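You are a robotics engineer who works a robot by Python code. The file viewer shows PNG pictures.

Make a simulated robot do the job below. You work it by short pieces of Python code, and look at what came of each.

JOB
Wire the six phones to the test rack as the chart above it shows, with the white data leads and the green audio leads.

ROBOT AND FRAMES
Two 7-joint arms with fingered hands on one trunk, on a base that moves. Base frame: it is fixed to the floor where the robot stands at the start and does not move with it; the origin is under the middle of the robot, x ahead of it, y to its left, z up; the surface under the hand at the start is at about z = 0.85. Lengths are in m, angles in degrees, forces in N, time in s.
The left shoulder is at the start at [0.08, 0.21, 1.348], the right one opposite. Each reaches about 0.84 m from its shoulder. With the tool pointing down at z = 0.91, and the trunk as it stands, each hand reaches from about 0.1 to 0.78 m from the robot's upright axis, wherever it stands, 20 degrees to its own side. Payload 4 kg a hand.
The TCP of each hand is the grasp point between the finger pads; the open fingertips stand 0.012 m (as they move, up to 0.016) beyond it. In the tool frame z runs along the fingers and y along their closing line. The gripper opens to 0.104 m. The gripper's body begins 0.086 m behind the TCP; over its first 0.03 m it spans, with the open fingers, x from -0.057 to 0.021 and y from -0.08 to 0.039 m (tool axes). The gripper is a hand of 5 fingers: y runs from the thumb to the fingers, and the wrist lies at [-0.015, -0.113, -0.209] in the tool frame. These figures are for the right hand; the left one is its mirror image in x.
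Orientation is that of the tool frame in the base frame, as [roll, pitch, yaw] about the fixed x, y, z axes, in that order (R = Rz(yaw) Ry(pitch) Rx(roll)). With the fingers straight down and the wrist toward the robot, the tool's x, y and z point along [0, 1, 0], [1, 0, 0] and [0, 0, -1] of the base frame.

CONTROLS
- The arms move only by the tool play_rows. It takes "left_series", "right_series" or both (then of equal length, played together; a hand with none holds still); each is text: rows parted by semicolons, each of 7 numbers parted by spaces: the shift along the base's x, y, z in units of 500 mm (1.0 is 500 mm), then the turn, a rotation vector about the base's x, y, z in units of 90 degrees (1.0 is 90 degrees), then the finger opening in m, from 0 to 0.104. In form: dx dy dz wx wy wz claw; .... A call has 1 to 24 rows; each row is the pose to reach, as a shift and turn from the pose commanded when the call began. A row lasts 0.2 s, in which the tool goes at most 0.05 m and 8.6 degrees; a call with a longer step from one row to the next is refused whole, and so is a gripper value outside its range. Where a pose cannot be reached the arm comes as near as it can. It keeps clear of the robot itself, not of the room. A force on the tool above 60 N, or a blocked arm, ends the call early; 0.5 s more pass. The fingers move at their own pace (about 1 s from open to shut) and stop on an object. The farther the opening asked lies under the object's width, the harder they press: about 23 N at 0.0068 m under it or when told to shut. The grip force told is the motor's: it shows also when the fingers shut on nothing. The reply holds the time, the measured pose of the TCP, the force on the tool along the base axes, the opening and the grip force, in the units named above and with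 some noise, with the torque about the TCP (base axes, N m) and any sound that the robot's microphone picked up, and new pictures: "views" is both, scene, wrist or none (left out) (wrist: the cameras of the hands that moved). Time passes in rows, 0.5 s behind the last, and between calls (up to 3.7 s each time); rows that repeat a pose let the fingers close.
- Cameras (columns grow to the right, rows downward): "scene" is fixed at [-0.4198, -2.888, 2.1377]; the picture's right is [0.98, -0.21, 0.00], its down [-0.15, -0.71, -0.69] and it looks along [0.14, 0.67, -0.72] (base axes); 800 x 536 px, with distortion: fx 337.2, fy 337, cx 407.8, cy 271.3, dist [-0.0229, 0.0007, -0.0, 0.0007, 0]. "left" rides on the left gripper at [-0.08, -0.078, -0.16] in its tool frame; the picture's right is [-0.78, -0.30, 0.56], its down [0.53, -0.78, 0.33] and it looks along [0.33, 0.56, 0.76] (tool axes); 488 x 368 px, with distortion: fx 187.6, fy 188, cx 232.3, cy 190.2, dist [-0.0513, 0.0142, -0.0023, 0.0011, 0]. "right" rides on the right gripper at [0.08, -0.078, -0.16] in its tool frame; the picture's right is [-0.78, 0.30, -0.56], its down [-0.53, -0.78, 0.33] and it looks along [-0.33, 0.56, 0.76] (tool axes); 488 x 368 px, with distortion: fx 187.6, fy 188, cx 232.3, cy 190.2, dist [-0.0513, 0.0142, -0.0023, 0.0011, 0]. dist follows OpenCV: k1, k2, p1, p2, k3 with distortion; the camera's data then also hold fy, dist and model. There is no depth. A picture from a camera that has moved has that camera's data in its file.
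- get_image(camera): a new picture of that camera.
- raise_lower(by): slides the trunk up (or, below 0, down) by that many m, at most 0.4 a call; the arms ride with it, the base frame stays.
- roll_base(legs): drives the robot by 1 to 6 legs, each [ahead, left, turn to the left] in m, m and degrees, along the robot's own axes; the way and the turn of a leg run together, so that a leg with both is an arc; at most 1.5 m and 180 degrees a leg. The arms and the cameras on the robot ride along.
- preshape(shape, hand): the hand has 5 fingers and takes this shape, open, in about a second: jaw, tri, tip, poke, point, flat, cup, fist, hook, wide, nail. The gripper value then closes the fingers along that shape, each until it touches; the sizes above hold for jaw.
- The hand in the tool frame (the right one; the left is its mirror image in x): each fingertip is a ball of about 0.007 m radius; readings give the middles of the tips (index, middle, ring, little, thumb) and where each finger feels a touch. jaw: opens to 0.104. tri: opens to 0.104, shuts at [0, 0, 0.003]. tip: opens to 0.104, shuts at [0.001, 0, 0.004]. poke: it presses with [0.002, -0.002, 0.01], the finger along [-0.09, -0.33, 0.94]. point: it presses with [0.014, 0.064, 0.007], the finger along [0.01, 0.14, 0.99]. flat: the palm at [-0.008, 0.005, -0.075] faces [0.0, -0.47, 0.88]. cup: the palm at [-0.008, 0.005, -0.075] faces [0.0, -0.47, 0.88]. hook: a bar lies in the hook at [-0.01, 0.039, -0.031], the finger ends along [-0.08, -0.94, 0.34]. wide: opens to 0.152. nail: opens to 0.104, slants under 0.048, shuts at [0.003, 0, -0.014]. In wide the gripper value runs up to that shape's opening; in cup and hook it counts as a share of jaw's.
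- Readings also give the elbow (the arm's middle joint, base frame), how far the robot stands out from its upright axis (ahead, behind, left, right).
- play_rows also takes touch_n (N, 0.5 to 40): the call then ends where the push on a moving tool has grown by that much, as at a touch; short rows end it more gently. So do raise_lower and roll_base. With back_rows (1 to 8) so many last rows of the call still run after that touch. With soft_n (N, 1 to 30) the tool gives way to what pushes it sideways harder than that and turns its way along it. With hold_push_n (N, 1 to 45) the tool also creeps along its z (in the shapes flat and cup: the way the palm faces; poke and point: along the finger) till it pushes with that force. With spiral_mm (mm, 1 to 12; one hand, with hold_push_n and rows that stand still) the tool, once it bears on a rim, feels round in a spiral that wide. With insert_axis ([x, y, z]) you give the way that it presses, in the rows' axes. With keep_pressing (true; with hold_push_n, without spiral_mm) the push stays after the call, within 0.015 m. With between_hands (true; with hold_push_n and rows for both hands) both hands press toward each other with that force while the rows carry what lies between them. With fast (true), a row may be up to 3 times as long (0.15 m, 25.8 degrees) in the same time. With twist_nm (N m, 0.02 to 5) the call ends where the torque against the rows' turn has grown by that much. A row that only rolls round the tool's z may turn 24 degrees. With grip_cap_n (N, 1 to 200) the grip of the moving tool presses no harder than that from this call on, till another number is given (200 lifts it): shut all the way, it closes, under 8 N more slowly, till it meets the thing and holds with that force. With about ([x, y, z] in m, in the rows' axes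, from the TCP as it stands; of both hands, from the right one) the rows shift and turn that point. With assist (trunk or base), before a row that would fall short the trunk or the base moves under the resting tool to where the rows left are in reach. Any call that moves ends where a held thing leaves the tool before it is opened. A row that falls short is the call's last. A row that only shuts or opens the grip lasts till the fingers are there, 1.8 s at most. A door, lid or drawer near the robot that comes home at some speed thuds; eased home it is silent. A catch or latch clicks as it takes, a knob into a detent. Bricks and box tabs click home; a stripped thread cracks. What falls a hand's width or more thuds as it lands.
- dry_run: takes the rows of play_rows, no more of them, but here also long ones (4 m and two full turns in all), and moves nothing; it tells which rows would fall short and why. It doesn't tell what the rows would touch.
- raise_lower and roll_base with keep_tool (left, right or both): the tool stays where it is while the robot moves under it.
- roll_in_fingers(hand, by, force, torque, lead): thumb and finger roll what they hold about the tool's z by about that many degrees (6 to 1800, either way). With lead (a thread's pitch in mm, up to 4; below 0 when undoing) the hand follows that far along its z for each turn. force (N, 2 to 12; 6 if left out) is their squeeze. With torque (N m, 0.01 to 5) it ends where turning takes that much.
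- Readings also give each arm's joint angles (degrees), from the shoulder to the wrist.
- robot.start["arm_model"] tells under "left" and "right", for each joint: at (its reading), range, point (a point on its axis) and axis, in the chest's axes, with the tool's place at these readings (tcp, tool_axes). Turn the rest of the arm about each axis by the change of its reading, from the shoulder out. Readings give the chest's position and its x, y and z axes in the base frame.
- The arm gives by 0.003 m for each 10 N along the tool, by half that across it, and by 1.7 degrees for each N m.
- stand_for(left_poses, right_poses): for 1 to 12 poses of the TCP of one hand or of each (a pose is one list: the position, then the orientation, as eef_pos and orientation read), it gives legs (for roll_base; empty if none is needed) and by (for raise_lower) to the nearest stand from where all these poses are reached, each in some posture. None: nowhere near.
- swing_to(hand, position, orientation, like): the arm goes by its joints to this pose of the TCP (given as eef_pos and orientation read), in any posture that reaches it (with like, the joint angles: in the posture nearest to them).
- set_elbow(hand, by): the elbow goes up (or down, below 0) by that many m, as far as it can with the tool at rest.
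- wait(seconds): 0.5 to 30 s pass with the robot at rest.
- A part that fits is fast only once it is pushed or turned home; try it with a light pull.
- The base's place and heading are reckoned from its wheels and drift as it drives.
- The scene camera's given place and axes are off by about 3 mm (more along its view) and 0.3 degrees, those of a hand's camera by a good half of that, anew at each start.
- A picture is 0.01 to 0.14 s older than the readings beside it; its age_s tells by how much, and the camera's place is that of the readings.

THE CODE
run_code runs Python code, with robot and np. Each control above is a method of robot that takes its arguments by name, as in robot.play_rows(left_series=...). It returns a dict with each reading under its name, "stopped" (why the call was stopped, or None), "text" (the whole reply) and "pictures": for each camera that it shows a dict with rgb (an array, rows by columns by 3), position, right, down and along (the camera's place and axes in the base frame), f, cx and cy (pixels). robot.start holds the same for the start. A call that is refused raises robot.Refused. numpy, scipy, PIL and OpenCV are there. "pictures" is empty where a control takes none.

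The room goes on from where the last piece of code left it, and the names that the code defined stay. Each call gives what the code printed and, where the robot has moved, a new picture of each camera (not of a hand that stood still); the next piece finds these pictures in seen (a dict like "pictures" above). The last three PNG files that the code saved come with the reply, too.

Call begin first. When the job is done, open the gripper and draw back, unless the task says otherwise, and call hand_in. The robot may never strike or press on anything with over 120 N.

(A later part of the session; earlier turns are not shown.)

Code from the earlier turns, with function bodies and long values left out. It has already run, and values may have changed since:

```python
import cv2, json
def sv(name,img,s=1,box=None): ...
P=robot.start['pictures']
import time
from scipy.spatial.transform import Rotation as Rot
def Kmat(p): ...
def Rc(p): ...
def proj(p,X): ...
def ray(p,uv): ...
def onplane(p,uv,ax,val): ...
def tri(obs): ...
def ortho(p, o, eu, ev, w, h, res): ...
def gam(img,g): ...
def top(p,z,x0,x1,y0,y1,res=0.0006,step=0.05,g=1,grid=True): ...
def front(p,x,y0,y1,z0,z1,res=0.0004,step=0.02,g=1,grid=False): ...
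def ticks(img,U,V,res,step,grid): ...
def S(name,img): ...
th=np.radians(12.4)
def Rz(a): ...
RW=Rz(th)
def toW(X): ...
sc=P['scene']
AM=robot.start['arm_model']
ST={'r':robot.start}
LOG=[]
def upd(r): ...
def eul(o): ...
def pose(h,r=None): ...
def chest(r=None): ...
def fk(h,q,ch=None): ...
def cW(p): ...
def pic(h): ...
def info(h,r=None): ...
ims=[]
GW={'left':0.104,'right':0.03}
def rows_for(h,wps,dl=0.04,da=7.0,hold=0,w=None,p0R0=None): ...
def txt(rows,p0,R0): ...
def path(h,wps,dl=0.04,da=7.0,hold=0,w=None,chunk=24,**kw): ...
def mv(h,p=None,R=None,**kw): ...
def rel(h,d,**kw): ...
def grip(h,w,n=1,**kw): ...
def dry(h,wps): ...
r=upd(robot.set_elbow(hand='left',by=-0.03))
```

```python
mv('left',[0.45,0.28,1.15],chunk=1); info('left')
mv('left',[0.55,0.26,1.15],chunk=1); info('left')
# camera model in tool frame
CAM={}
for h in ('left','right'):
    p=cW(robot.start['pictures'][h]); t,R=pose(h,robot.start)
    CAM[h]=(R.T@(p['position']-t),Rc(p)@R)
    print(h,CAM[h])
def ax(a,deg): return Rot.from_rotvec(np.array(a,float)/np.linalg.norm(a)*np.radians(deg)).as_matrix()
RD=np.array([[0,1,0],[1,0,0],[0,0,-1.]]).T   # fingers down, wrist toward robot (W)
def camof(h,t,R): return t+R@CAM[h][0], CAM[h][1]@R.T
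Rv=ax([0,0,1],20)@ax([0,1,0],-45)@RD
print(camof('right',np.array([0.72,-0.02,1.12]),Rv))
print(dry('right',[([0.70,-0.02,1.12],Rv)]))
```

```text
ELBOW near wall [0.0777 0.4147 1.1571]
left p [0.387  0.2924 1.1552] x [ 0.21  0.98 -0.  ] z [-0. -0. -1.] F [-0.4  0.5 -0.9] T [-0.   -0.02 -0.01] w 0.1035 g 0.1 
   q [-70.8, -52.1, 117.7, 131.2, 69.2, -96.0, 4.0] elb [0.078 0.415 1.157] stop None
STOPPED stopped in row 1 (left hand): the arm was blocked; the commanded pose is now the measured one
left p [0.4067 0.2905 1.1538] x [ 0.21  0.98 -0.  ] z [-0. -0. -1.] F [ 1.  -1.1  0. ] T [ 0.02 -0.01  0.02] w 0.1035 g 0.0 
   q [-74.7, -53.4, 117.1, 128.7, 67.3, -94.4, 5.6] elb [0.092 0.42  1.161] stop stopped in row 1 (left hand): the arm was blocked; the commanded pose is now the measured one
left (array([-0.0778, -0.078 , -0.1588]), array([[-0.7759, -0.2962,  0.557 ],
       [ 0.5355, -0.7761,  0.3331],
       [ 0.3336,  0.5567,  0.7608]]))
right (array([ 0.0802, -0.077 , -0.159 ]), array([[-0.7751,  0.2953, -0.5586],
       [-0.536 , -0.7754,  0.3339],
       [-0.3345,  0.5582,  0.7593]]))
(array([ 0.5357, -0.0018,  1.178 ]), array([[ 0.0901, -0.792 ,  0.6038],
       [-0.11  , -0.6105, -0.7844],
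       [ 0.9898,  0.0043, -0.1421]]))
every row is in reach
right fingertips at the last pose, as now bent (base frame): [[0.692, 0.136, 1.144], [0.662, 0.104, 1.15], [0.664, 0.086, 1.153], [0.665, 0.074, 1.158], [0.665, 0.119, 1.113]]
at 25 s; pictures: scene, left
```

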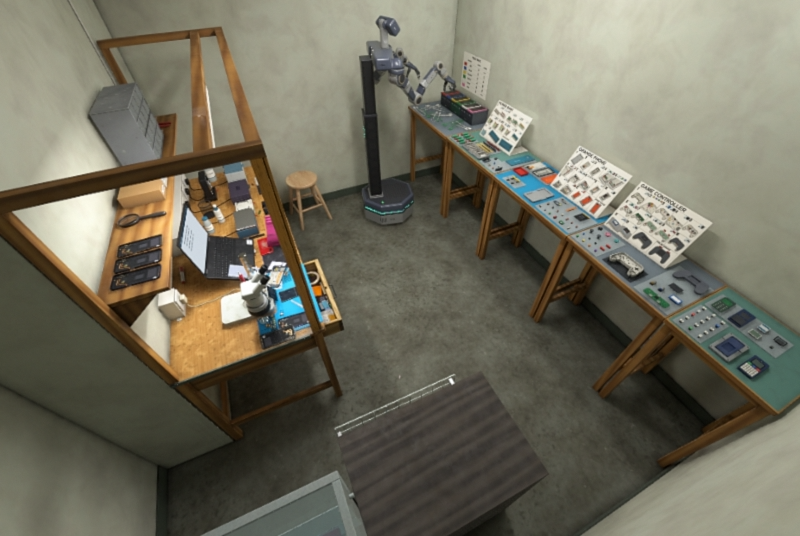

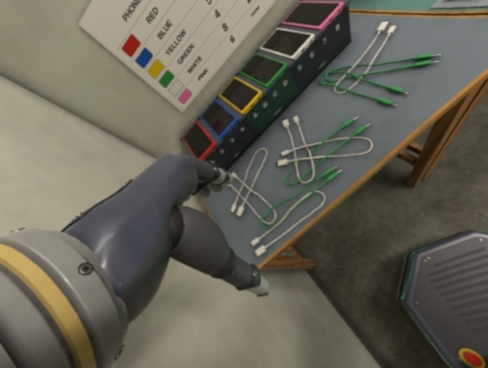

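```python
class Abort(Exception): pass
def path(h,wps,dl=0.04,da=7.0,hold=0,w=None,chunk=24,ok=False,**kw):
    if w is not None: GW[h]=w
    rows,(p0,R0)=rows_for(h,wps,dl,da,hold)
    for i in range(0,len(rows),chunk):
        c=rows[i:i+chunk]
        r=upd(robot.play_rows(**{h+'_series':txt(c,p0,R0)},views='none',**kw))
        if r['stopped']:
            print('STOPPED',r['stopped'])
            if ok: break
            info(h); raise Abort(r['stopped'])
        p0,R0=c[-1][:2]
        if toW(r['left_elbow'])[1]>0.385 and h=='left': info(h); raise Abort('elbow near wall')
    return r
r=upd(robot.roll_base(legs=[[0.028,-0.127,0]])); print(r['text'])
info('left');info('right')
```

```text
clock: 26.8
left_eef_pos: [0.3637, 0.2427, 1.1544]
left_orientation: [-179.9, 0.2, 90.4]
left_contact_force: [0.2, -0.3, 0.0]
left_torque: [-0.03, 0.0, -0.01]
left_grip_width: 0.1035
left_grasp_force: 0.1
left_shape: jaw
left_fingertips: [[-0.0064, 0.0579, 0.0026], [0.011, 0.0593, 0.0038], [0.0288, 0.0604, 0.0], [0.043, 0.0568, -0.0188], [0.0002, -0.0587, 0.0022]]
left_joint angles: [-74.7, -53.4, 117.1, 128.7, 67.1, -94.4, 6.1]
left_elbow: [0.0298, 0.3049, 1.1608]
right_eef_pos: [0.6029, -0.1074, 1.1336]
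right_orientation: [-179.8, 0.0, 89.8]
right_contact_force: [-0.1, -0.3, -0.1]
right_torque: [0.02, -0.01, 0.02]
right_grip_width: 0.0293
right_grasp_force: 0.0
right_shape: nail
right_fingertips: [[0.0027, 0.0219, -0.0131], [-0.0089, -0.0042, -0.0467], [-0.0248, -0.0068, -0.055], [-0.0356, -0.0076, -0.062], [0.0017, -0.0228, -0.0141]]
right_joint angles: [-36.6, 50.4, 10.8, 79.3, -24.3, -93.9, 17.8]
right_elbow: [0.2802, -0.2042, 1.1412]
trunk travel left (down, up): [-0.723, 0.117]
robot x, y, heading: [0.0272, -0.1277, -0.0]
stands out: [0.638, 0.27, 0.505, 0.3]
chest position: [0.0317, -0.1274, 1.3476]
chest axes: [[1.0, -0.002, -0.0022], [0.002, 1.0, -0.0006], [0.0022, 0.0006, 1.0]]
stops so far: 1
left p [0.4073 0.1589 1.1544] x [ 0.21  0.98 -0.  ] z [-0. -0. -1.] F [ 0.1 -0.3  0. ] T [-0.03  0.01 -0.01] w 0.1035 g 0.1 
   q [-74.7, -53.4, 117.1, 128.7, 67.1, -94.4, 6.1] elb [0.095 0.291 1.161] stop None
right p [ 0.5658 -0.2344  1.1336] x [ 0.22  0.98 -0.  ] z [-0.  0. -1.] F [-0.2 -0.3 -0.1] T [ 0.02 -0.01  0.02] w 0.0293 g 0.0 
   q [-36.6, 50.4, 10.8, 79.3, -24.3, -93.9, 17.8] elb [ 0.23  -0.26   1.141] stop None
at 27 s; pictures: scene, right, left
```

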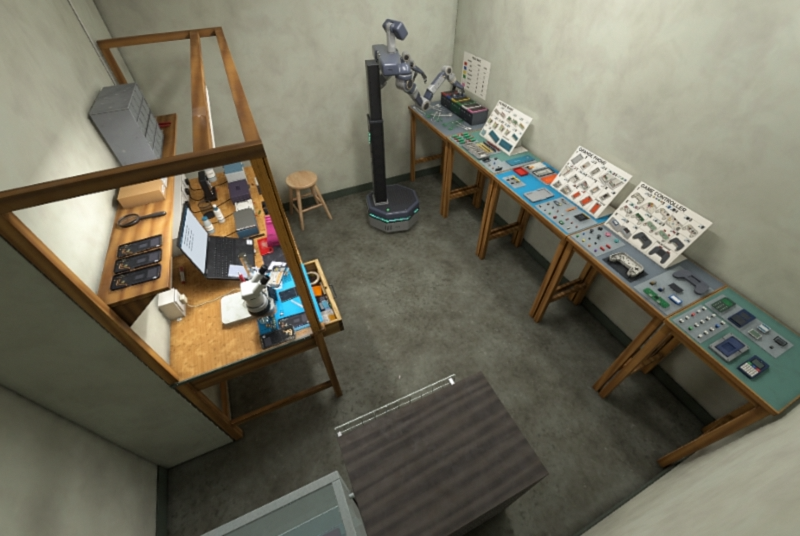

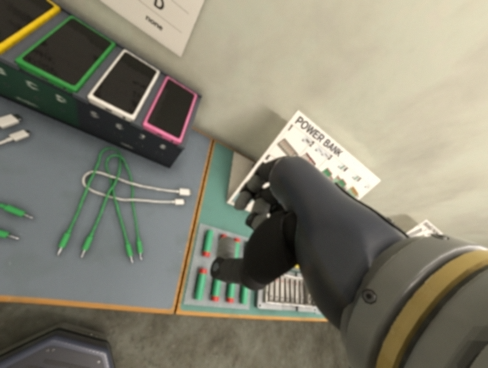

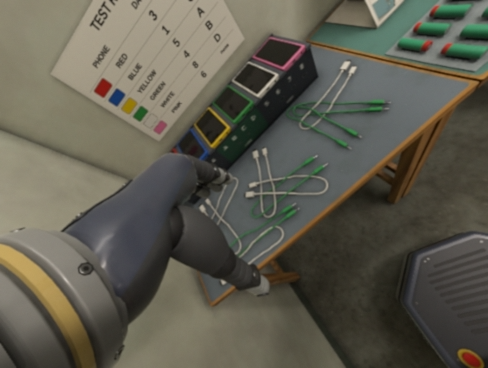

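```python
r=upd(robot.preshape(shape='tip',hand='left')); grip('left',0.03)
Rv=ax([0,0,1],10)@ax([0,1,0],-45)@RD
print(camof('left',np.array([0.68,0.22,1.08]),Rv))
print(dry('left',[([0.68,0.22,1.08],Rv)]))
mv('left',[0.68,0.22,1.08],Rv,chunk=2); info('left')
p=pic('left'); V1=p
S('a.png',front(p,0.926,-0.15,0.32,0.95,1.42,0.0006,0.05))
S('b.png',front(p,0.766,-0.25,0.42,0.83,1.0,0.0005,0.02,g=0.55))
```

```text
(array([0.5286, 0.1143, 1.1372]), array([[ 0.3164, -0.7321, -0.6033],
       [-0.4015,  0.4729, -0.7843],
       [ 0.8595,  0.4903, -0.1443]]))
every row is in reach
left fingertips at the last pose, as now bent (base frame): [[0.634, 0.367, 1.091], [0.582, 0.354, 1.109], [0.568, 0.367, 1.113], [0.558, 0.376, 1.117], [0.605, 0.355, 1.061]]
left p [0.6792 0.2188 1.0793] x [-0.17  0.99 -0.  ] z [ 0.7   0.12 -0.71] F [-0.5  0.7  0. ] T [-0.01 -0.01 -0.07] w 0.0294 g 0.1 
   q [-100.6, -27.1, 118.9, 87.4, 6.3, -19.1, 17.6] elb [0.16  0.185 1.078] stop None
at 34 s; pictures: scene, left, a.png, b.png
```

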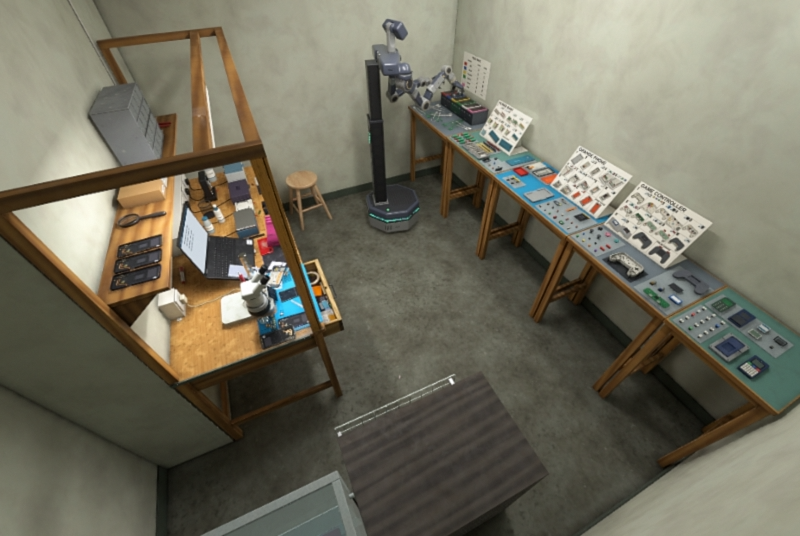

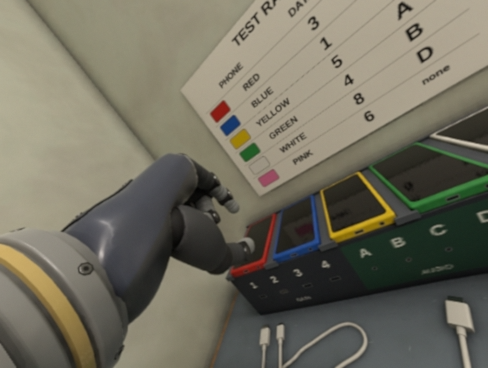

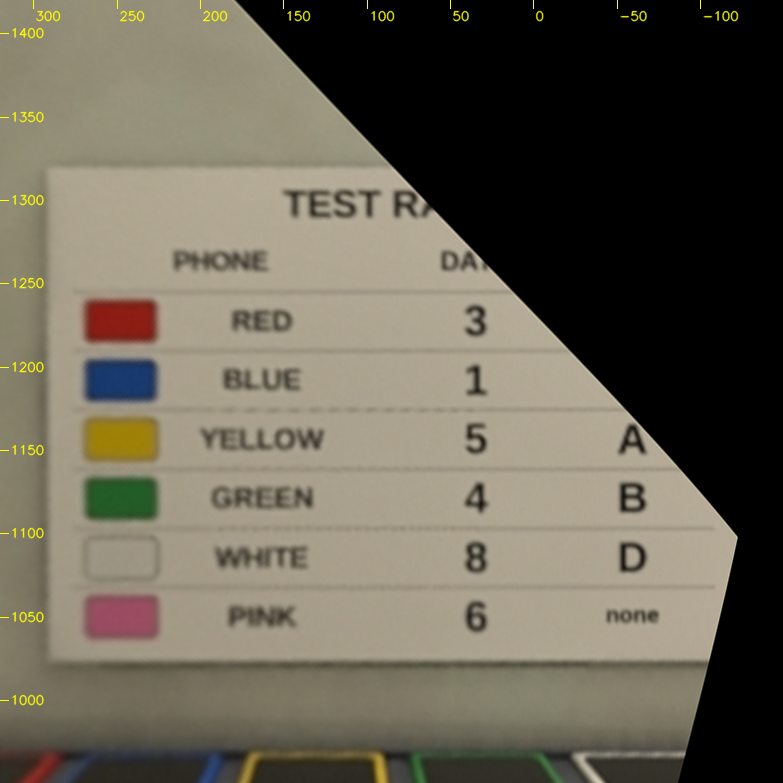

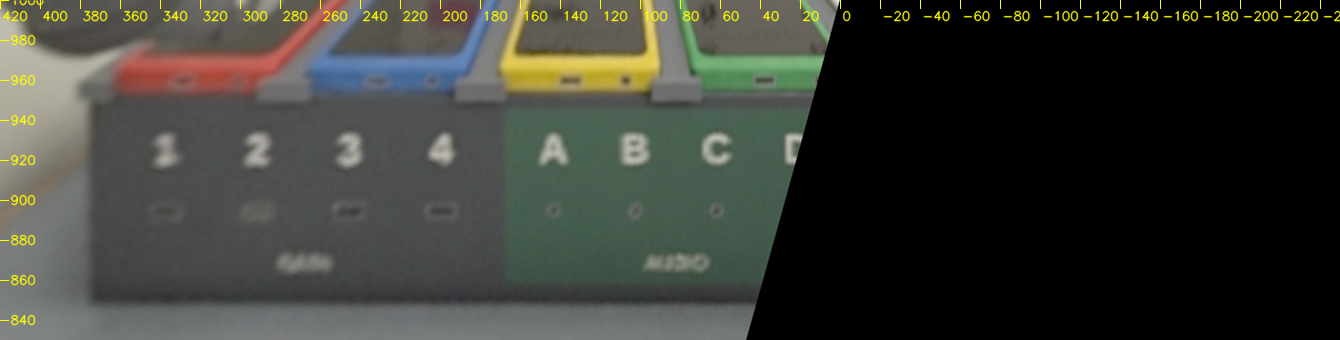

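```python
t0=time.time()
Rv=ax([0,0,1],-15)@ax([0,1,0],-45)@RD
mv('left',[0.56,0.10,1.12],Rv,chunk=3); info('left')
p=pic('left')
S('a.png',front(p,0.926,-0.2,0.32,0.95,1.42,0.0007,0.05))
mv('left',[0.52,0.08,1.12],ax([0,0,1],-10)@ax([0,1,0],-15)@RD,chunk=3); info('left')
r=ST['r']; x,y,hd=r['robot x, y, heading']
tgt=RW@np.array([0.17,-0.10,0]); d=Rz(np.radians(hd)).T@(tgt-np.array([x,y,0]))
print(d)
r=upd(robot.roll_base(legs=[[d[0],d[1],0],[0,0,12.4-hd]])); info('left');info('right'); print(r['robot x, y, heading'],chest())
print(time.time()-t0)
```

```text
left p [0.5626 0.0995 1.1189] x [0.25 0.97 0.  ] z [ 0.69 -0.17 -0.71] F [ 0.5 -0.3 -0.2] T [-0.02 -0.01 -0.01] w 0.0294 g 0.0 
   q [-65.7, -45.7, 73.8, 114.0, 35.7, -13.8, 7.7] elb [0.062 0.266 1.144] stop None
left p [0.5196 0.0798 1.12  ] x [ 0.18  0.98 -0.01] z [ 0.25 -0.05 -0.97] F [-0.1 -0.6  0.2] T [-0.   -0.01 -0.01] w 0.0294 g 0.1 
   q [-87.7, -52.2, 96.2, 123.3, 38.8, -66.1, 24.4] elb [0.146 0.292 1.165] stop None
[0.1603 0.0663 0.    ]
left p [0.6371 0.2143 1.1208] x [-0.03  1.   -0.  ] z [ 0.26  0.   -0.97] F [-0.7  0.2 -0.2] T [ 0.01 -0.   -0.04] w 0.0294 g 0.1 
   q [-87.7, -52.2, 96.1, 123.3, 38.7, -66.0, 24.4] elb [0.229 0.344 1.164] stop None
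right p [ 0.747  -0.0828  1.1336] x [ 0.01  1.   -0.  ] z [-0. -0. -1.] F [ 1.1 -0.   0.5] T [-0.01  0.   -0.01] w 0.0293 g 0.1 
   q [-36.6, 50.3, 10.7, 79.4, -24.3, -94.0, 17.7] elb [ 0.428 -0.18   1.139] stop None
[0.1906, -0.0606, 11.6] (array([ 0.1761, -0.0981,  1.3484]), array([[ 1.    ,  0.0096,  0.0019],
       [-0.0097,  1.    ,  0.0015],
       [-0.0019, -0.0015,  1.    ]]))
7.410074472427368
at 41 s; pictures: scene, right, left, a.png
```

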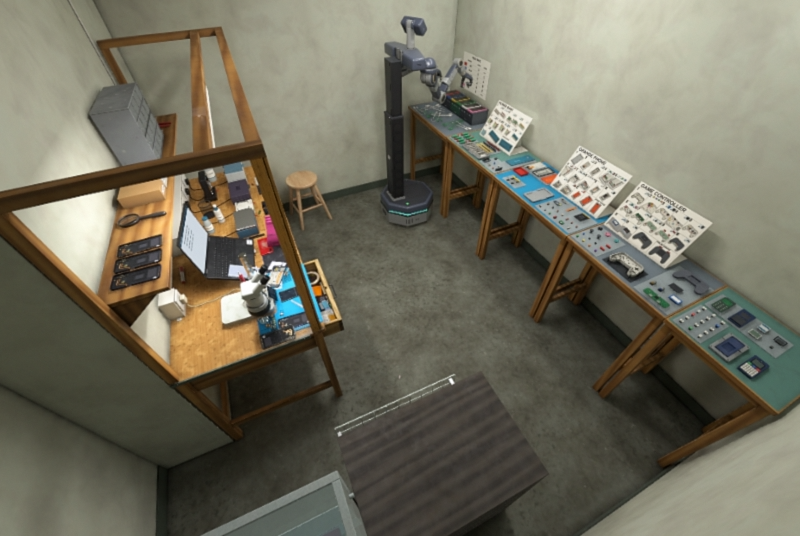

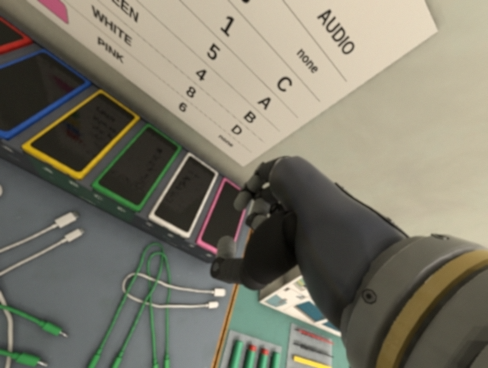

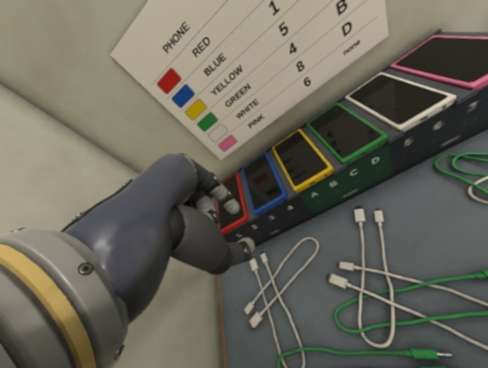

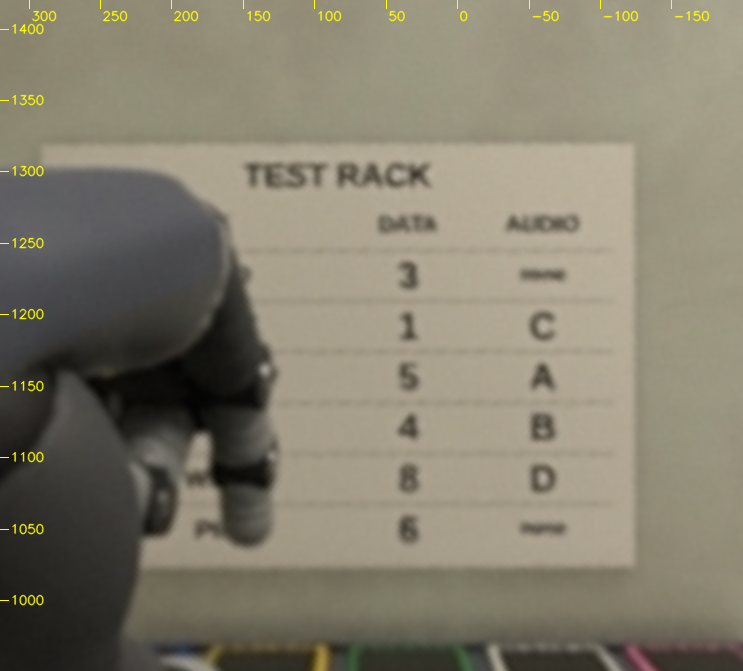

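```python
def pic(h,n=1):
    ps=[cW(robot.get_image(camera=h)['pictures'][h]) for i in range(n)]
    q=dict(ps[0]); q['h']=h
    for k in ('position','right','down','along'): q[k]=np.mean([p[k] for p in ps],0)
    q['rgb']=np.round(np.mean([p['rgb'] for p in ps],0)).astype(np.uint8)
    q['sd']=np.std([p['position'] for p in ps],0)
    q['tcp']=pose(h)
    return q
SG={'right':1,'left':-1}
def spheres(h):
    s=SG[h]
    L=[([0,0.017,0.003],0.007),([0,-0.017,0.003],0.007),([0,0.035,-0.03],0.012),([0,-0.035,-0.03],0.014),([-0.045,0.02,-0.055],0.014),([-0.02,0.03,-0.05],0.014),
       ([-0.017,-0.01,-0.09],0.04),([-0.017,-0.04,-0.12],0.042),([-0.015,-0.07,-0.155],0.047),([-0.015,-0.113,-0.209],0.055),([0.08,-0.078,-0.16],0.025)]
    return np.array([[s*a[0],a[1],a[2]] for a,r in L]),np.array([r for a,r in L])
def boxd(X,lo,hi):
    d=np.maximum(np.array(lo)-X,X-np.array(hi)); return np.linalg.norm(np.maximum(d,0),axis=-1)+np.minimum(d.max(-1),0)
def envd(X):
    return np.stack([boxd(X,[0.44,-3,0.7],[1,0.47,0.85]),boxd(X,[0.764,-0.21,0.8],[0.93,0.385,0.97]),0.925-X[...,0],0.478-X[...,1],boxd(X,[0.70,-0.75,0.8],[0.93,-0.33,1.13])],-1)
def clear(h,p,R):
    c,r=spheres(h); X=np.asarray(p)+c@R.T; D=envd(X)-r[:,None]
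    i,j=np.unravel_index(D.argmin(),D.shape); return round(D.min(),3),i,['table','rack','back','leftwall','sign'][j]
def handgap(a,b):
    ca,ra=spheres('left');cb,rb=spheres('right')
    A=np.asarray(a[0])+ca@a[1].T;B=np.asarray(b[0])+cb@b[1].T
    return round((np.linalg.norm(A[:,None]-B[None],axis=-1)-ra[:,None]-rb[None]).min(),3)
def pathclear(h,wps):
    rows,_=rows_for(h,wps,0.02,5); o='left' if h=='right' else 'right'
    c=min((clear(h,p,R) for p,R,w in rows),key=lambda t:t[0])
    g=min(handgap((p,R),pose(o)) if h=='left' else handgap(pose(o),(p,R)) for p,R,w in rows)
    return c,g
def go(h,wps,m=0.012,gm=0.015,**kw):
    c,g=pathclear(h,wps)
    if c[0]<m or g<gm: raise Abort(f'clearance {c} handgap {g}')
    t=dry(h,wps)
    if 'every row is in reach' not in t: raise Abort(t)
    return path(h,wps,**kw)
def ypr(yaw,pitch,roll=0): return ax([0,0,1],yaw)@ax([1,0,0],roll)@ax([0,1,0],-pitch)@RD
def atcam(h,c,R): return np.asarray(c)-R@CAM[h][0],R
t0=time.time(); p=pic('left',6); print(p['sd'],time.time()-t0)
r=upd(robot.preshape(shape='tip',hand='right')); grip('right',0.03)
go('right',[([0.60,-0.30,1.15],None)]); info('right')
for c,R in [([0.62,0.20,1.0],ypr(-25,55)),([0.62,0.1,1.0],ypr(-25,55)),([0.66,0.2,0.96],ypr(-15,75))]:
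    t=atcam('left',c,R); print(t[0],camof('left',*t)[1][2],pathclear('left',[t]),dry('left',[t])[:200])
```

```text
[0. 0. 0.] 2.885270357131958
right p [ 0.5999 -0.3001  1.1514] x [ 0.01  1.   -0.  ] z [-0. -0. -1.] F [ 0.8 -0.1  0.8] T [-0.02  0.    0.04] w 0.0301 g 0.1 
   q [-36.4, 38.2, 42.0, 126.8, -22.2, -115.5, -24.5] elb [ 0.384 -0.199  1.102] stop None
[0.8113 0.1966 0.9728] [ 0.9952 -0.0959  0.0197] ((np.float64(-0.021), np.int64(3), 'rack'), np.float64(0.313)) left hand would fall short: row 2 (row 2: joint 1 at its end (1 is at the shoulder); short by 0.025 m and 5.0 degrees; another posture of the arm reaches the last pose; with assist the robot looks for
[0.8113 0.0966 0.9728] [ 0.9952 -0.0959  0.0197] ((np.float64(-0.021), np.int64(3), 'rack'), np.float64(0.305)) left hand would fall short: row 2 (row 2: joint 1 at its end (1 is at the shoulder); short by 0.04 m and 7.0 degrees; another posture of the arm reaches the last pose; with assist the robot looks for 
[0.8478 0.2302 0.9942] [0.9353 0.0948 0.3409] ((np.float64(-0.016), np.int64(3), 'rack'), np.float64(0.314)) left hand would fall short: row 3 (row 3: joint 1 at its end (1 is at the shoulder); short by 0.05 m and 13.0 degrees; another posture of the arm reaches the last pose; with assist the robot looks for
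at 46 s; pictures: scene, right
```

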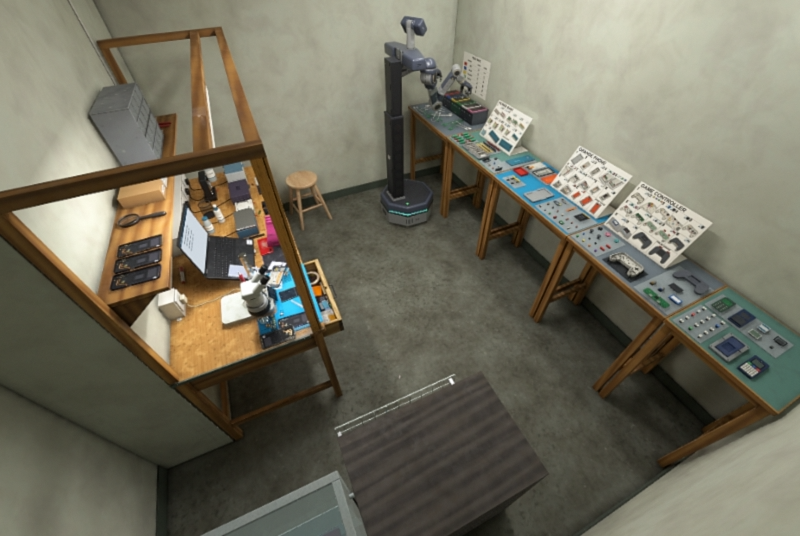

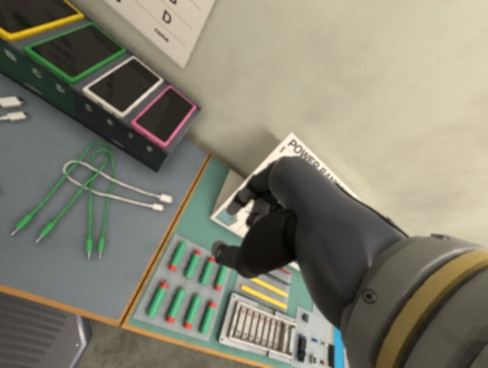

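```python
_A={h:(np.array(AM[h]['axis'])/np.linalg.norm(AM[h]['axis'],axis=1)[:,None],np.array(AM[h]['point']),np.array(AM[h]['at']),np.array(AM[h]['range']),np.array(AM[h]['tcp']),np.array(AM[h]['tool_axes']).T) for h in AM}
def skew(a): return np.array([[0,-a[2],a[1]],[a[2],0,-a[0]],[-a[1],a[0],0]])
_K={h:[(skew(a),skew(a)@skew(a)) for a in _A[h][0]] for h in AM}
I3=np.eye(3)
def fk(h,q,ch=None):
    A,Pp,at,rg,tcp,T=_A[h]; c,C=ch if ch is not None else chest()
    R=C;t=c;pts=np.zeros((7,3));axs=np.zeros((7,3)); d=np.radians(np.asarray(q)-at)
    for i in range(7):
        pts[i]=R@Pp[i]+t;axs[i]=R@A[i]
        R=R@(I3+np.sin(d[i])*_K[h][i][0]+(1-np.cos(d[i]))*_K[h][i][1]); t=pts[i]-R@Pp[i]
    return R@tcp+t,R@T,pts,axs
def rlog(R): return cv2.Rodrigues(R)[0].ravel()
def ik(h,p,R,q0,ch=None,it=60,center=0.0):
    ch=ch if ch is not None else chest(); rg=_A[h][3]; q=np.array(q0,float); mid=rg.mean(1);hw=(rg[:,1]-rg[:,0])/2
    for k in range(it):
        t,T,pts,axs=fk(h,q,ch)
        e=np.r_[p-t,0.25*rlog(R@T.T)]
        if np.linalg.norm(e)<3e-4 and (center==0 or k>it*0.6): break
        J=np.vstack([np.cross(axs,t-pts).T,0.25*axs.T])
        for _ in range(2):
            Ji=J.T@np.linalg.inv(J@J.T+2e-4*np.eye(6)); dq=Ji@e
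            if center and k<it*0.6:
                g=-((q-mid)/hw)**7*center; dq=dq+(np.eye(7)-Ji@J)@g
            bad=((q<=rg[:,0]+1e-6)&(dq<0))|((q>=rg[:,1]-1e-6)&(dq>0))
            if not bad.any(): break
            J=J.copy();J[:,bad]=0
        dq=np.degrees(dq); m=np.abs(dq).max()
        if m>20: dq*=20/m
        q=np.clip(q+dq,rg[:,0],rg[:,1])
    t,T,pts,axs=fk(h,q,ch); e=np.r_[p-t,0.25*rlog(R@T.T)]
    return q,np.linalg.norm(e),pts
def marg(h,q): rg=_A[h][3]; return np.minimum(q-rg[:,0],rg[:,1]-q).min()
rng=np.random.default_rng(0)
def iks(h,p,R,ch=None,n=14):
    rg=_A[h][3]; out=[]
    for i in range(n):
        q,e,pts=ik(h,np.asarray(p,float),R,rng.uniform(rg[:,0]*0.8,rg[:,1]*0.8),ch,center=0.4)
        if e<1e-3 and all(np.abs(q-o[1]).max()>15 for o in out): out.append((marg(h,q),q,pts[3]))
    return sorted(out,key=lambda t:-t[0])
def RA(h,yaw=0,tilt=0):
    # grip A: plug tip toward the camera side (+x right hand, -x left hand); yaw = plug heading; tilt>0 leans the fingers forward
    return ax([0,0,1],yaw)@ax([0,1,0],-tilt)@ax([0,0,1],-90*SG[h])@RD
print(RA('right'),RA('left'))
t0=time.time()
for dz in (0,-0.1):
  c,C=chest(); ch=(c+[0,0,dz],C)
  for h,v in (('left',0.337),('left',0.1),('left',-0.08),('left',-0.17),('right',-0.17),('right',0.0),('right',0.1)):
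    for tilt in (0,25):
        o=iks(h,[0.745,v,0.895],RA(h,0,tilt),ch,8)
        print(dz,h,v,tilt,[(round(m),q.round().astype(int).tolist(),e.round(2).tolist()) for m,q,e in o[:2]])
print(time.time()-t0)
```

```text
[[ 1.  0.  0.]
 [ 0. -1.  0.]
 [ 0.  0. -1.]] [[-1.  0.  0.]
 [ 0.  1.  0.]
 [ 0.  0. -1.]]
0 left 0.337 0 [(40, [-8, 56, 74, 42, -92, -58, 72], [0.49, 0.05, 1.17]), (40, [-7, 52, 64, 42, 97, 62, -107], [0.48, 0.06, 1.16])]
0 left 0.337 25 [(60, [3, 25, 23, 64, -41, -55, 86], [0.37, 0.1, 1.07]), (51, [-22, 53, 96, 64, 106, 28, -119], [0.47, -0.0, 1.17])]
0 left 0.1 0 [(39, [-37, 59, 83, 41, -103, -72, 97], [0.45, -0.06, 1.19]), (39, [-37, 63, 95, 41, 65, 67, -82], [0.46, -0.07, 1.22])]
0 left 0.1 25 [(51, [-56, 44, 82, 64, -86, -54, 107], [0.35, -0.08, 1.13]), (43, [-41, 29, 40, 64, -60, -72, 113], [0.34, 0.01, 1.08])]
0 left -0.08 0 []
0 left -0.08 25 [(33, [-51, 48, 44, 35, -77, -78, 136], [0.38, -0.07, 1.14]), (33, [-50, 47, 40, 35, 107, 80, -43], [0.38, -0.06, 1.13])]
0 left -0.17 0 []
0 left -0.17 25 []
0 right -0.17 0 [(8, [-33, 63, 61, 10, -91, -86, 121], [0.46, -0.15, 1.21]), (8, [-30, 61, 16, 10, -47, -89, 123], [0.47, -0.18, 1.19])]
0 right -0.17 25 [(43, [-59, 60, 97, 45, 58, 58, -48], [0.37, -0.08, 1.2]), (37, [-50, 42, 41, 45, 109, 78, -50], [0.36, -0.16, 1.11])]
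0 right 0.0 0 []
0 right 0.0 25 []
0 right 0.1 0 []
0 right 0.1 25 []
-0.1 left 0.337 0 [(54, [-15, 68, 83, 57, -99, -61, 59], [0.52, 0.01, 1.13]), (41, [-10, 55, 56, 57, -75, -74, 60], [0.49, 0.05, 1.07])]
-0.1 left 0.337 25 [(63, [-24, 48, 74, 79, -59, -52, 56], [0.45, -0.0, 1.04]), (42, [-26, 59, 89, 79, 113, 42, -130], [0.47, -0.03, 1.09])]
-0.1 left 0.1 0 [(45, [-42, 78, 102, 56, 55, 68, -92], [0.46, -0.11, 1.19]), (35, [-42, 65, 78, 56, 80, 80, -97], [0.44, -0.09, 1.12])]
-0.1 left 0.1 25 [(47, [-60, 58, 87, 78, -92, -57, 92], [0.36, -0.12, 1.09]), (32, [-55, 81, 115, 78, 50, 35, -76], [0.41, -0.15, 1.21])]
-0.1 left -0.08 0 [(20, [-43, 71, 68, 23, -97, -95, 113], [0.45, -0.1, 1.14]), (16, [-21, 79, -108, 23, -104, 99, -44], [0.54, 0.02, 1.2])]
-0.1 left -0.08 25 [(42, [-65, 72, 97, 53, 55, 66, -54], [0.35, -0.16, 1.16]), (36, [-63, 58, 66, 53, 86, 79, -59], [0.35, -0.12, 1.08])]
-0.1 left -0.17 0 []
-0.1 left -0.17 25 [(23, [-56, 67, 62, 25, -99, -86, 138], [0.39, -0.13, 1.12]), (23, [-58, 73, 93, 25, 50, 80, -39], [0.39, -0.15, 1.16])]
-0.1 right -0.17 0 [(31, [-46, 77, 99, 34, 53, 84, -72], [0.44, -0.09, 1.18]), (19, [-43, 65, 57, 34, 95, 96, -76], [0.44, -0.12, 1.11])]
-0.1 right -0.17 25 [(42, [-65, 57, 73, 61, 84, 73, -66], [0.34, -0.08, 1.08]), (42, [-65, 73, 101, 61, 54, 58, -60], [0.36, -0.04, 1.17])]
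-0.1 right 0.0 0 []
-0.1 right 0.0 25 []
-0.1 right 0.1 0 []
-0.1 right 0.1 25 []
4.9505109786987305
at 46 s; pictures: none, as the robot has not moved
```

```python
def qof(h): return np.array(ST['r'][h+'_joint angles'])
def armpts(pts):
    return np.vstack([np.linspace(pts[1],pts[3],5)[1:],np.linspace(pts[3],pts[5],6)[1:]])
def allsph(h,q,ch=None):
    t,T,pts,_=fk(h,q,ch); c,r=spheres(h); A=armpts(pts)
    return np.vstack([t+c@T.T,A]),np.r_[r,[0.058]*len(A)]
def qclear(h,q,qo=None,ch=None):
    X,r=allsph(h,q,ch); D=envd(X)-r[:,None]
    o='left' if h=='right' else 'right'
    Y,ro=allsph(o,qof(o) if qo is None else qo,ch)
    return D.min(),(np.linalg.norm(X[:,None]-Y[None],axis=-1)-r[:,None]-ro[None]).min()
def swcheck(h,q1,q0=None):
    q0=qof(h) if q0 is None else q0; ch=chest()
    v=np.array([qclear(h,q0+(q1-q0)*s,None,ch) for s in np.linspace(0,1,25)])
    tc=np.array([fk(h,q0+(q1-q0)*s,ch)[0] for s in np.linspace(0,1,25)])
    return v.min(0).round(3),tc.min(0).round(2),tc.max(0).round(2)
def swing(h,p,R,like,m=0.03):
    c=swcheck(h,np.array(like,float))
    if c[0][0]<m: raise Abort(f'swing clearance {c}')
    r=upd(robot.swing_to(hand=h,position=list(map(float,RW@np.asarray(p))),orientation=list(map(float,Rot.from_matrix(RW@R).as_euler('xyz',degrees=True))),like=list(map(float,like))))
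    if r['stopped']: info(h); raise Abort(r['stopped'])
    return r
def follow(h,wps,q=None,p0R0=None,ch=None):
    # my own guess of the joint path along a straight tool path
    q=qof(h) if q is None else q; ch=ch if ch is not None else chest()
    rows,_=rows_for(h,wps,0.06,12,p0R0=p0R0); mm=999
    for p,R,w in rows:
        q,e,pts=ik(h,p,R,q,ch,it=15)
        if e>2e-3: return None,-1
        mm=min(mm,marg(h,q))
    return q,mm
def free_px(h,uv,m=12):
    u,v=uv[...,0],uv[...,1]
    if h=='left': u=464.6-u; inside=(u>-23+m)&(u<464-m)
    else: inside=(u>m)&(u<488-m)
    return inside&(v>m)&(v<368-m)&((v<145)|(u<200))
def fakepic(h,p,R):
    c,M=camof(h,np.asarray(p),R); q=dict(P[h]); q.update(position=c,right=M[0],down=M[1],along=M[2]); return q
def planview(h,X,c,n=600,jit=0.015,m=0.025,gm=0.03,other=None,qo=None,keep=25,local=True,extra=None):
    X=np.atleast_2d(np.asarray(X,float)); Xm=X.mean(0); out=[]; ch=chest(); R0=pose(h)[1]
    o='left' if h=='right' else 'right'; other=other or pose(o)
    for i in range(n):
        cc=np.asarray(c)+rng.uniform(-jit,jit,3)
        d=Xm-cc; d/=np.linalg.norm(d)
        e=np.array([rng.uniform(-0.8,0.8),rng.uniform(-0.7,0.7),1]); e/=np.linalg.norm(e)
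        M0=Rot.align_vectors([d],[e])[0].as_matrix()   # cam->W
        M=ax(d,rng.uniform(-180,180))@M0
        R=M@CAM[h][1]; p=cc-R@CAM[h][0]
        if not free_px(h,proj(fakepic(h,p,R),X)).all(): continue
        cl=clear(h,p,R)[0]
        if cl<m: continue
        if (handgap((p,R),other) if h=='left' else handgap(other,(p,R)))<gm: continue
        if extra is not None and not extra(p,R): continue
        out.append((np.linalg.norm(rlog(R@R0.T))+0.5*np.arccos(e[2]),p,R))
    out.sort(key=lambda t:t[0]); res=[]
    for s,p,R in out[:keep]:
        if local: q,mm=follow(h,[(p,R)],ch=ch)
        else:
            oo=iks(h,p,R,ch,4); q,mm=(oo[0][1],oo[0][0]) if oo else (None,-1)
        if q is None: continue
        a,b=qclear(h,q,qo,ch)
        if a<m*0.8 or b<0.01: continue
        res.append((s-min(marg(h,q),25)/25,p,R,q))
    res.sort(key=lambda t:t[0]); return res
r=upd(robot.raise_lower(by=-0.0)) if False else None
tp=np.array([0.62,0.15,1.1]);R=ypr(-10,35)
for m,q,e in iks('left',tp,R,n=20): print(round(m),q.round(),e.round(2),swcheck('left',q))
tp=np.array([0.60,0.2,1.05]);R=RA('left',0,20)
for m,q,e in iks('left',tp,R,n=20): print(round(m),q.round(),e.round(2),swcheck('left',q))
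```

```text
20 [ -9. -14.  35. 127.  47. -52. -36.] [0.17 0.11 1.06] (array([0.077, 0.231]), array([0.56, 0.15, 1.03]), array([0.64, 0.22, 1.12]))
20 [-30. -20.  51. 127.  46. -46. -28.] [0.15 0.15 1.07] (array([0.077, 0.233]), array([0.59, 0.15, 1.05]), array([0.64, 0.21, 1.12]))
20 [-51. -34.  61. 127.  40. -35.  -9.] [0.13 0.24 1.11] (array([0.077, 0.233]), array([0.61, 0.15, 1.08]), array([0.64, 0.21, 1.12]))
20 [-59. -44.  62. 127.  31. -28.   8.] [0.13 0.28 1.14] (array([0.077, 0.233]), array([0.62, 0.15, 1.09]), array([0.64, 0.21, 1.12]))
20 [-62.  39. 118. 127.  36. -86. -75.] [ 0.33 -0.07  1.12] (array([0.077, 0.021]), array([0.61, 0.15, 1.09]), array([0.64, 0.21, 1.12]))
20 [  30.  -11.    1.  127. -134.   59.  137.] [0.19 0.07 1.06] (array([0.077, 0.216]), array([0.62, 0.13, 1.1 ]), array([0.64, 0.3 , 1.2 ]))
20 [   8.  -12.   20.  127. -133.   56.  141.] [0.18 0.09 1.06] (array([0.077, 0.229]), array([0.62, 0.13, 1.1 ]), array([0.65, 0.29, 1.22]))
14 [  87.   90. -133.  127.  137.   38.  -59.] [0.26 0.41 1.36] (array([0.012, 0.089]), array([ 0.53, -0.15,  1.06]), array([0.65, 0.21, 1.52]))
7 [ -63.  -49.   62.  127. -157.   26. -160.] [0.14 0.31 1.16] (array([0.077, 0.233]), array([0.62, 0.09, 1.1 ]), array([0.67, 0.32, 1.36]))
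2 [ -9. 103. 145. 127. 162. 100.  27.] [0.54 0.05 1.43] (array([-0.034,  0.048]), array([0.23, 0.15, 0.94]), array([0.66, 0.49, 1.38]))
30 [-71.  41.  88. 117. -65. -75.  60.] [ 0.3  -0.08  1.12] (array([0.077, 0.029]), array([0.6 , 0.2 , 1.04]), array([0.64, 0.24, 1.12]))
30 [-68.  68. 103. 117. -77. -49.  50.] [ 0.34 -0.16  1.24] (array([ 0.077, -0.022]), array([0.6 , 0.2 , 1.04]), array([0.66, 0.26, 1.12]))
24 [  47.   97. -121.  117. -126.   91.   -5.] [0.45 0.34 1.39] (array([ 0.077, -0.06 ]), array([ 0.39, -0.29,  1.04]), array([0.69, 0.21, 1.53]))
21 [-60.  19.  64. 117. -52. -94.  72.] [0.28 0.02 1.06] (array([0.077, 0.125]), array([0.6 , 0.2 , 1.01]), array([0.64, 0.24, 1.12]))
10 [  -9.    9.    5.  117.  -41. -105.   83.] [0.28 0.1  1.05] (array([0.077, 0.18 ]), array([0.52, 0.17, 0.95]), array([0.64, 0.23, 1.12]))
9 [  5.   9. -10. 117. 141. 106. -95.] [0.28 0.11 1.05] (array([0.077, 0.185]), array([0.6 , 0.1 , 1.05]), array([0.67, 0.27, 1.22]))
3 [  60.   67. -103.  117.   28. -112.  150.] [0.38 0.36 1.23] (array([0.064, 0.086]), array([ 0.51, -0.16,  0.98]), array([0.64, 0.21, 1.16]))
0 [  28.  117. -145.  117.   69.  -67. -172.] [0.48 0.24 1.5 ] (array([ 0.077, -0.059]), array([ 0.37, -0.35,  1.  ]), array([0.64, 0.21, 1.31]))
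at 46 s; pictures: none, as the robot has not moved
```

```python
swing('left',[0.62,0.15,1.1],ypr(-10,35),[-9,-14,35,127,47,-52,-36]); info('left')
VIEWS=[]
def look(h,X,c,n=2,**kw):
    res=planview(h,X,c,**kw)
    for s,p,R,q in res[:6]:
        cl,g=pathclear(h,[(p,R)])
        wps=[(p,R)]
        if cl[0]<0.015 or g<0.02:
            p0,R0=pose(h); up=np.array([-0.03,0,0.05]); wps=[(p0+up,None),(p+up,R),(p,R)]
            cl,g=pathclear(h,wps)
            if cl[0]<0.015 or g<0.02: continue
        if 'every row is in reach' not in dry(h,wps): continue
        path(h,wps,chunk=6,hold=1); pp=pic(h,n); VIEWS.append(pp); return pp
    raise Abort(f'no view {len(res)}')
p=look('left',[[0.766,0.35,0.895],[0.766,0.19,0.895],[0.766,0.35,0.96],[0.766,0.19,0.96]],[0.61,0.24,0.98],n=3); info('left')
a=robot.get_image(camera='left')['pictures']['left']['rgb'].astype(float);b=robot.get_image(camera='left')['pictures']['left']['rgb'].astype(float); print((a-b).std(),p['position'])
S('a.png',front(p,0.766,0.08,0.39,0.85,0.99,0.00022,0.02,g=0.55))
```

```text
left p [0.6199 0.1504 1.0999] x [0.17 0.98 0.  ] z [ 0.56 -0.1  -0.82] F [0.5 0.1 0. ] T [ 0.01 -0.02 -0.04] w 0.0294 g 0.1 
   q [-57.6, -42.7, 61.4, 127.6, 31.4, -29.4, 6.0] elb [0.127 0.279 1.133] stop None
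left p [0.7757 0.3133 1.0198] x [0.02 0.71 0.7 ] z [ 0.78  0.43 -0.46] F [ 0.3  0.3 -0.8] T [-0.03 -0.   -0.01] w 0.0294 g 0.1 
   q [-91.5, -35.2, 89.6, 77.5, 9.1, 9.5, -18.3] elb [0.243 0.28  1.103] stop None
1.1945857386062766 [0.6016 0.2317 0.9942]
at 52 s; pictures: scene, left, a.png
```

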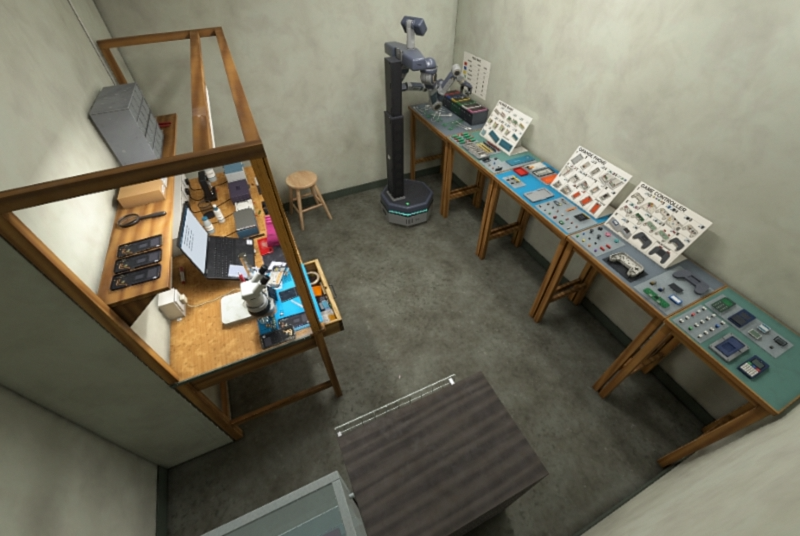

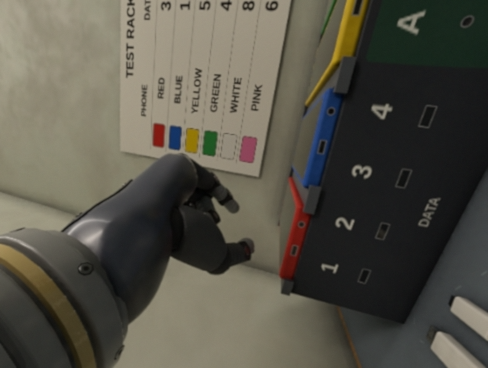

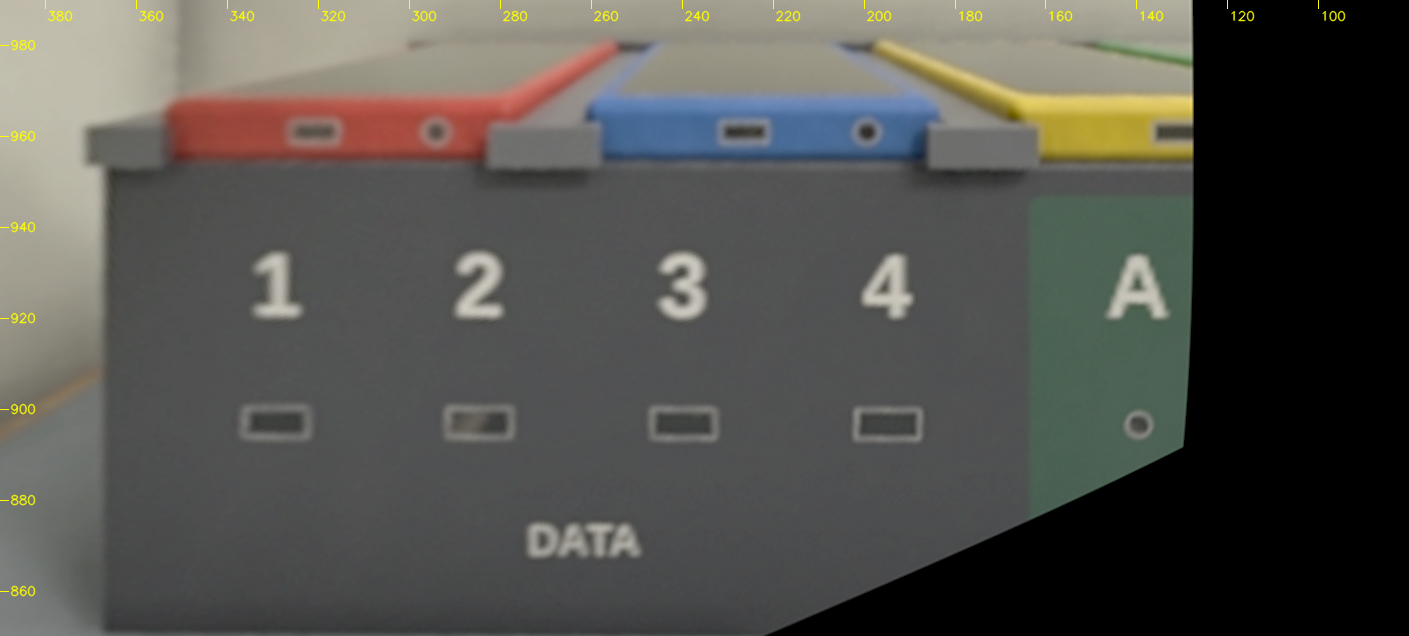

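```python
def rect(v0,v1): return [[0.766,v0,0.89],[0.766,v1,0.89],[0.766,v0,0.965],[0.766,v1,0.965]]
ims=[]
for X,c in [(rect(0.3,0.1),[0.58,0.12,1.03]),(rect(0.2,0.0),[0.6,0.1,0.98]),(rect(0.1,-0.1),[0.58,0.0,1.0])]:
    try:
        p=look('left',X,c,n=2); info('left'); ims.append(front(p,0.766,-0.23,0.39,0.85,0.99,0.00045,0.02,g=0.55))
    except Abort as e: print(e)
S('a.png',np.vstack(ims))
```

```text
left p [0.7407 0.2211 1.0327] x [0.09 0.54 0.84] z [ 0.63  0.62 -0.47] F [ 0.3 -0.8  0.5] T [ 0.    0.01 -0.02] w 0.0294 g 0.1 
   q [-79.2, -10.6, 82.0, 98.9, -12.7, -20.6, -35.0] elb [0.225 0.162 1.054] stop None
left p [0.7749 0.1252 1.0218] x [0.18 0.36 0.91] z [ 0.88  0.35 -0.31] F [ 0.   0.  -0.5] T [ 0.01  0.03 -0.05] w 0.0294 g 0.1 
   q [-97.7, -24.9, 82.3, 89.0, -7.1, -1.7, -34.9] elb [0.256 0.241 1.079] stop None
left p [0.7511 0.0632 1.0415] x [0.09 0.64 0.77] z [ 0.84  0.36 -0.4 ] F [-1.3  0.4  0.2] T [ 0.03 -0.01  0.  ] w 0.0294 g 0.1 
   q [-82.1, -10.7, 65.3, 95.6, -71.8, -11.1, 31.4] elb [0.234 0.169 1.054] stop None
at 57 s; pictures: scene, left, a.png
```

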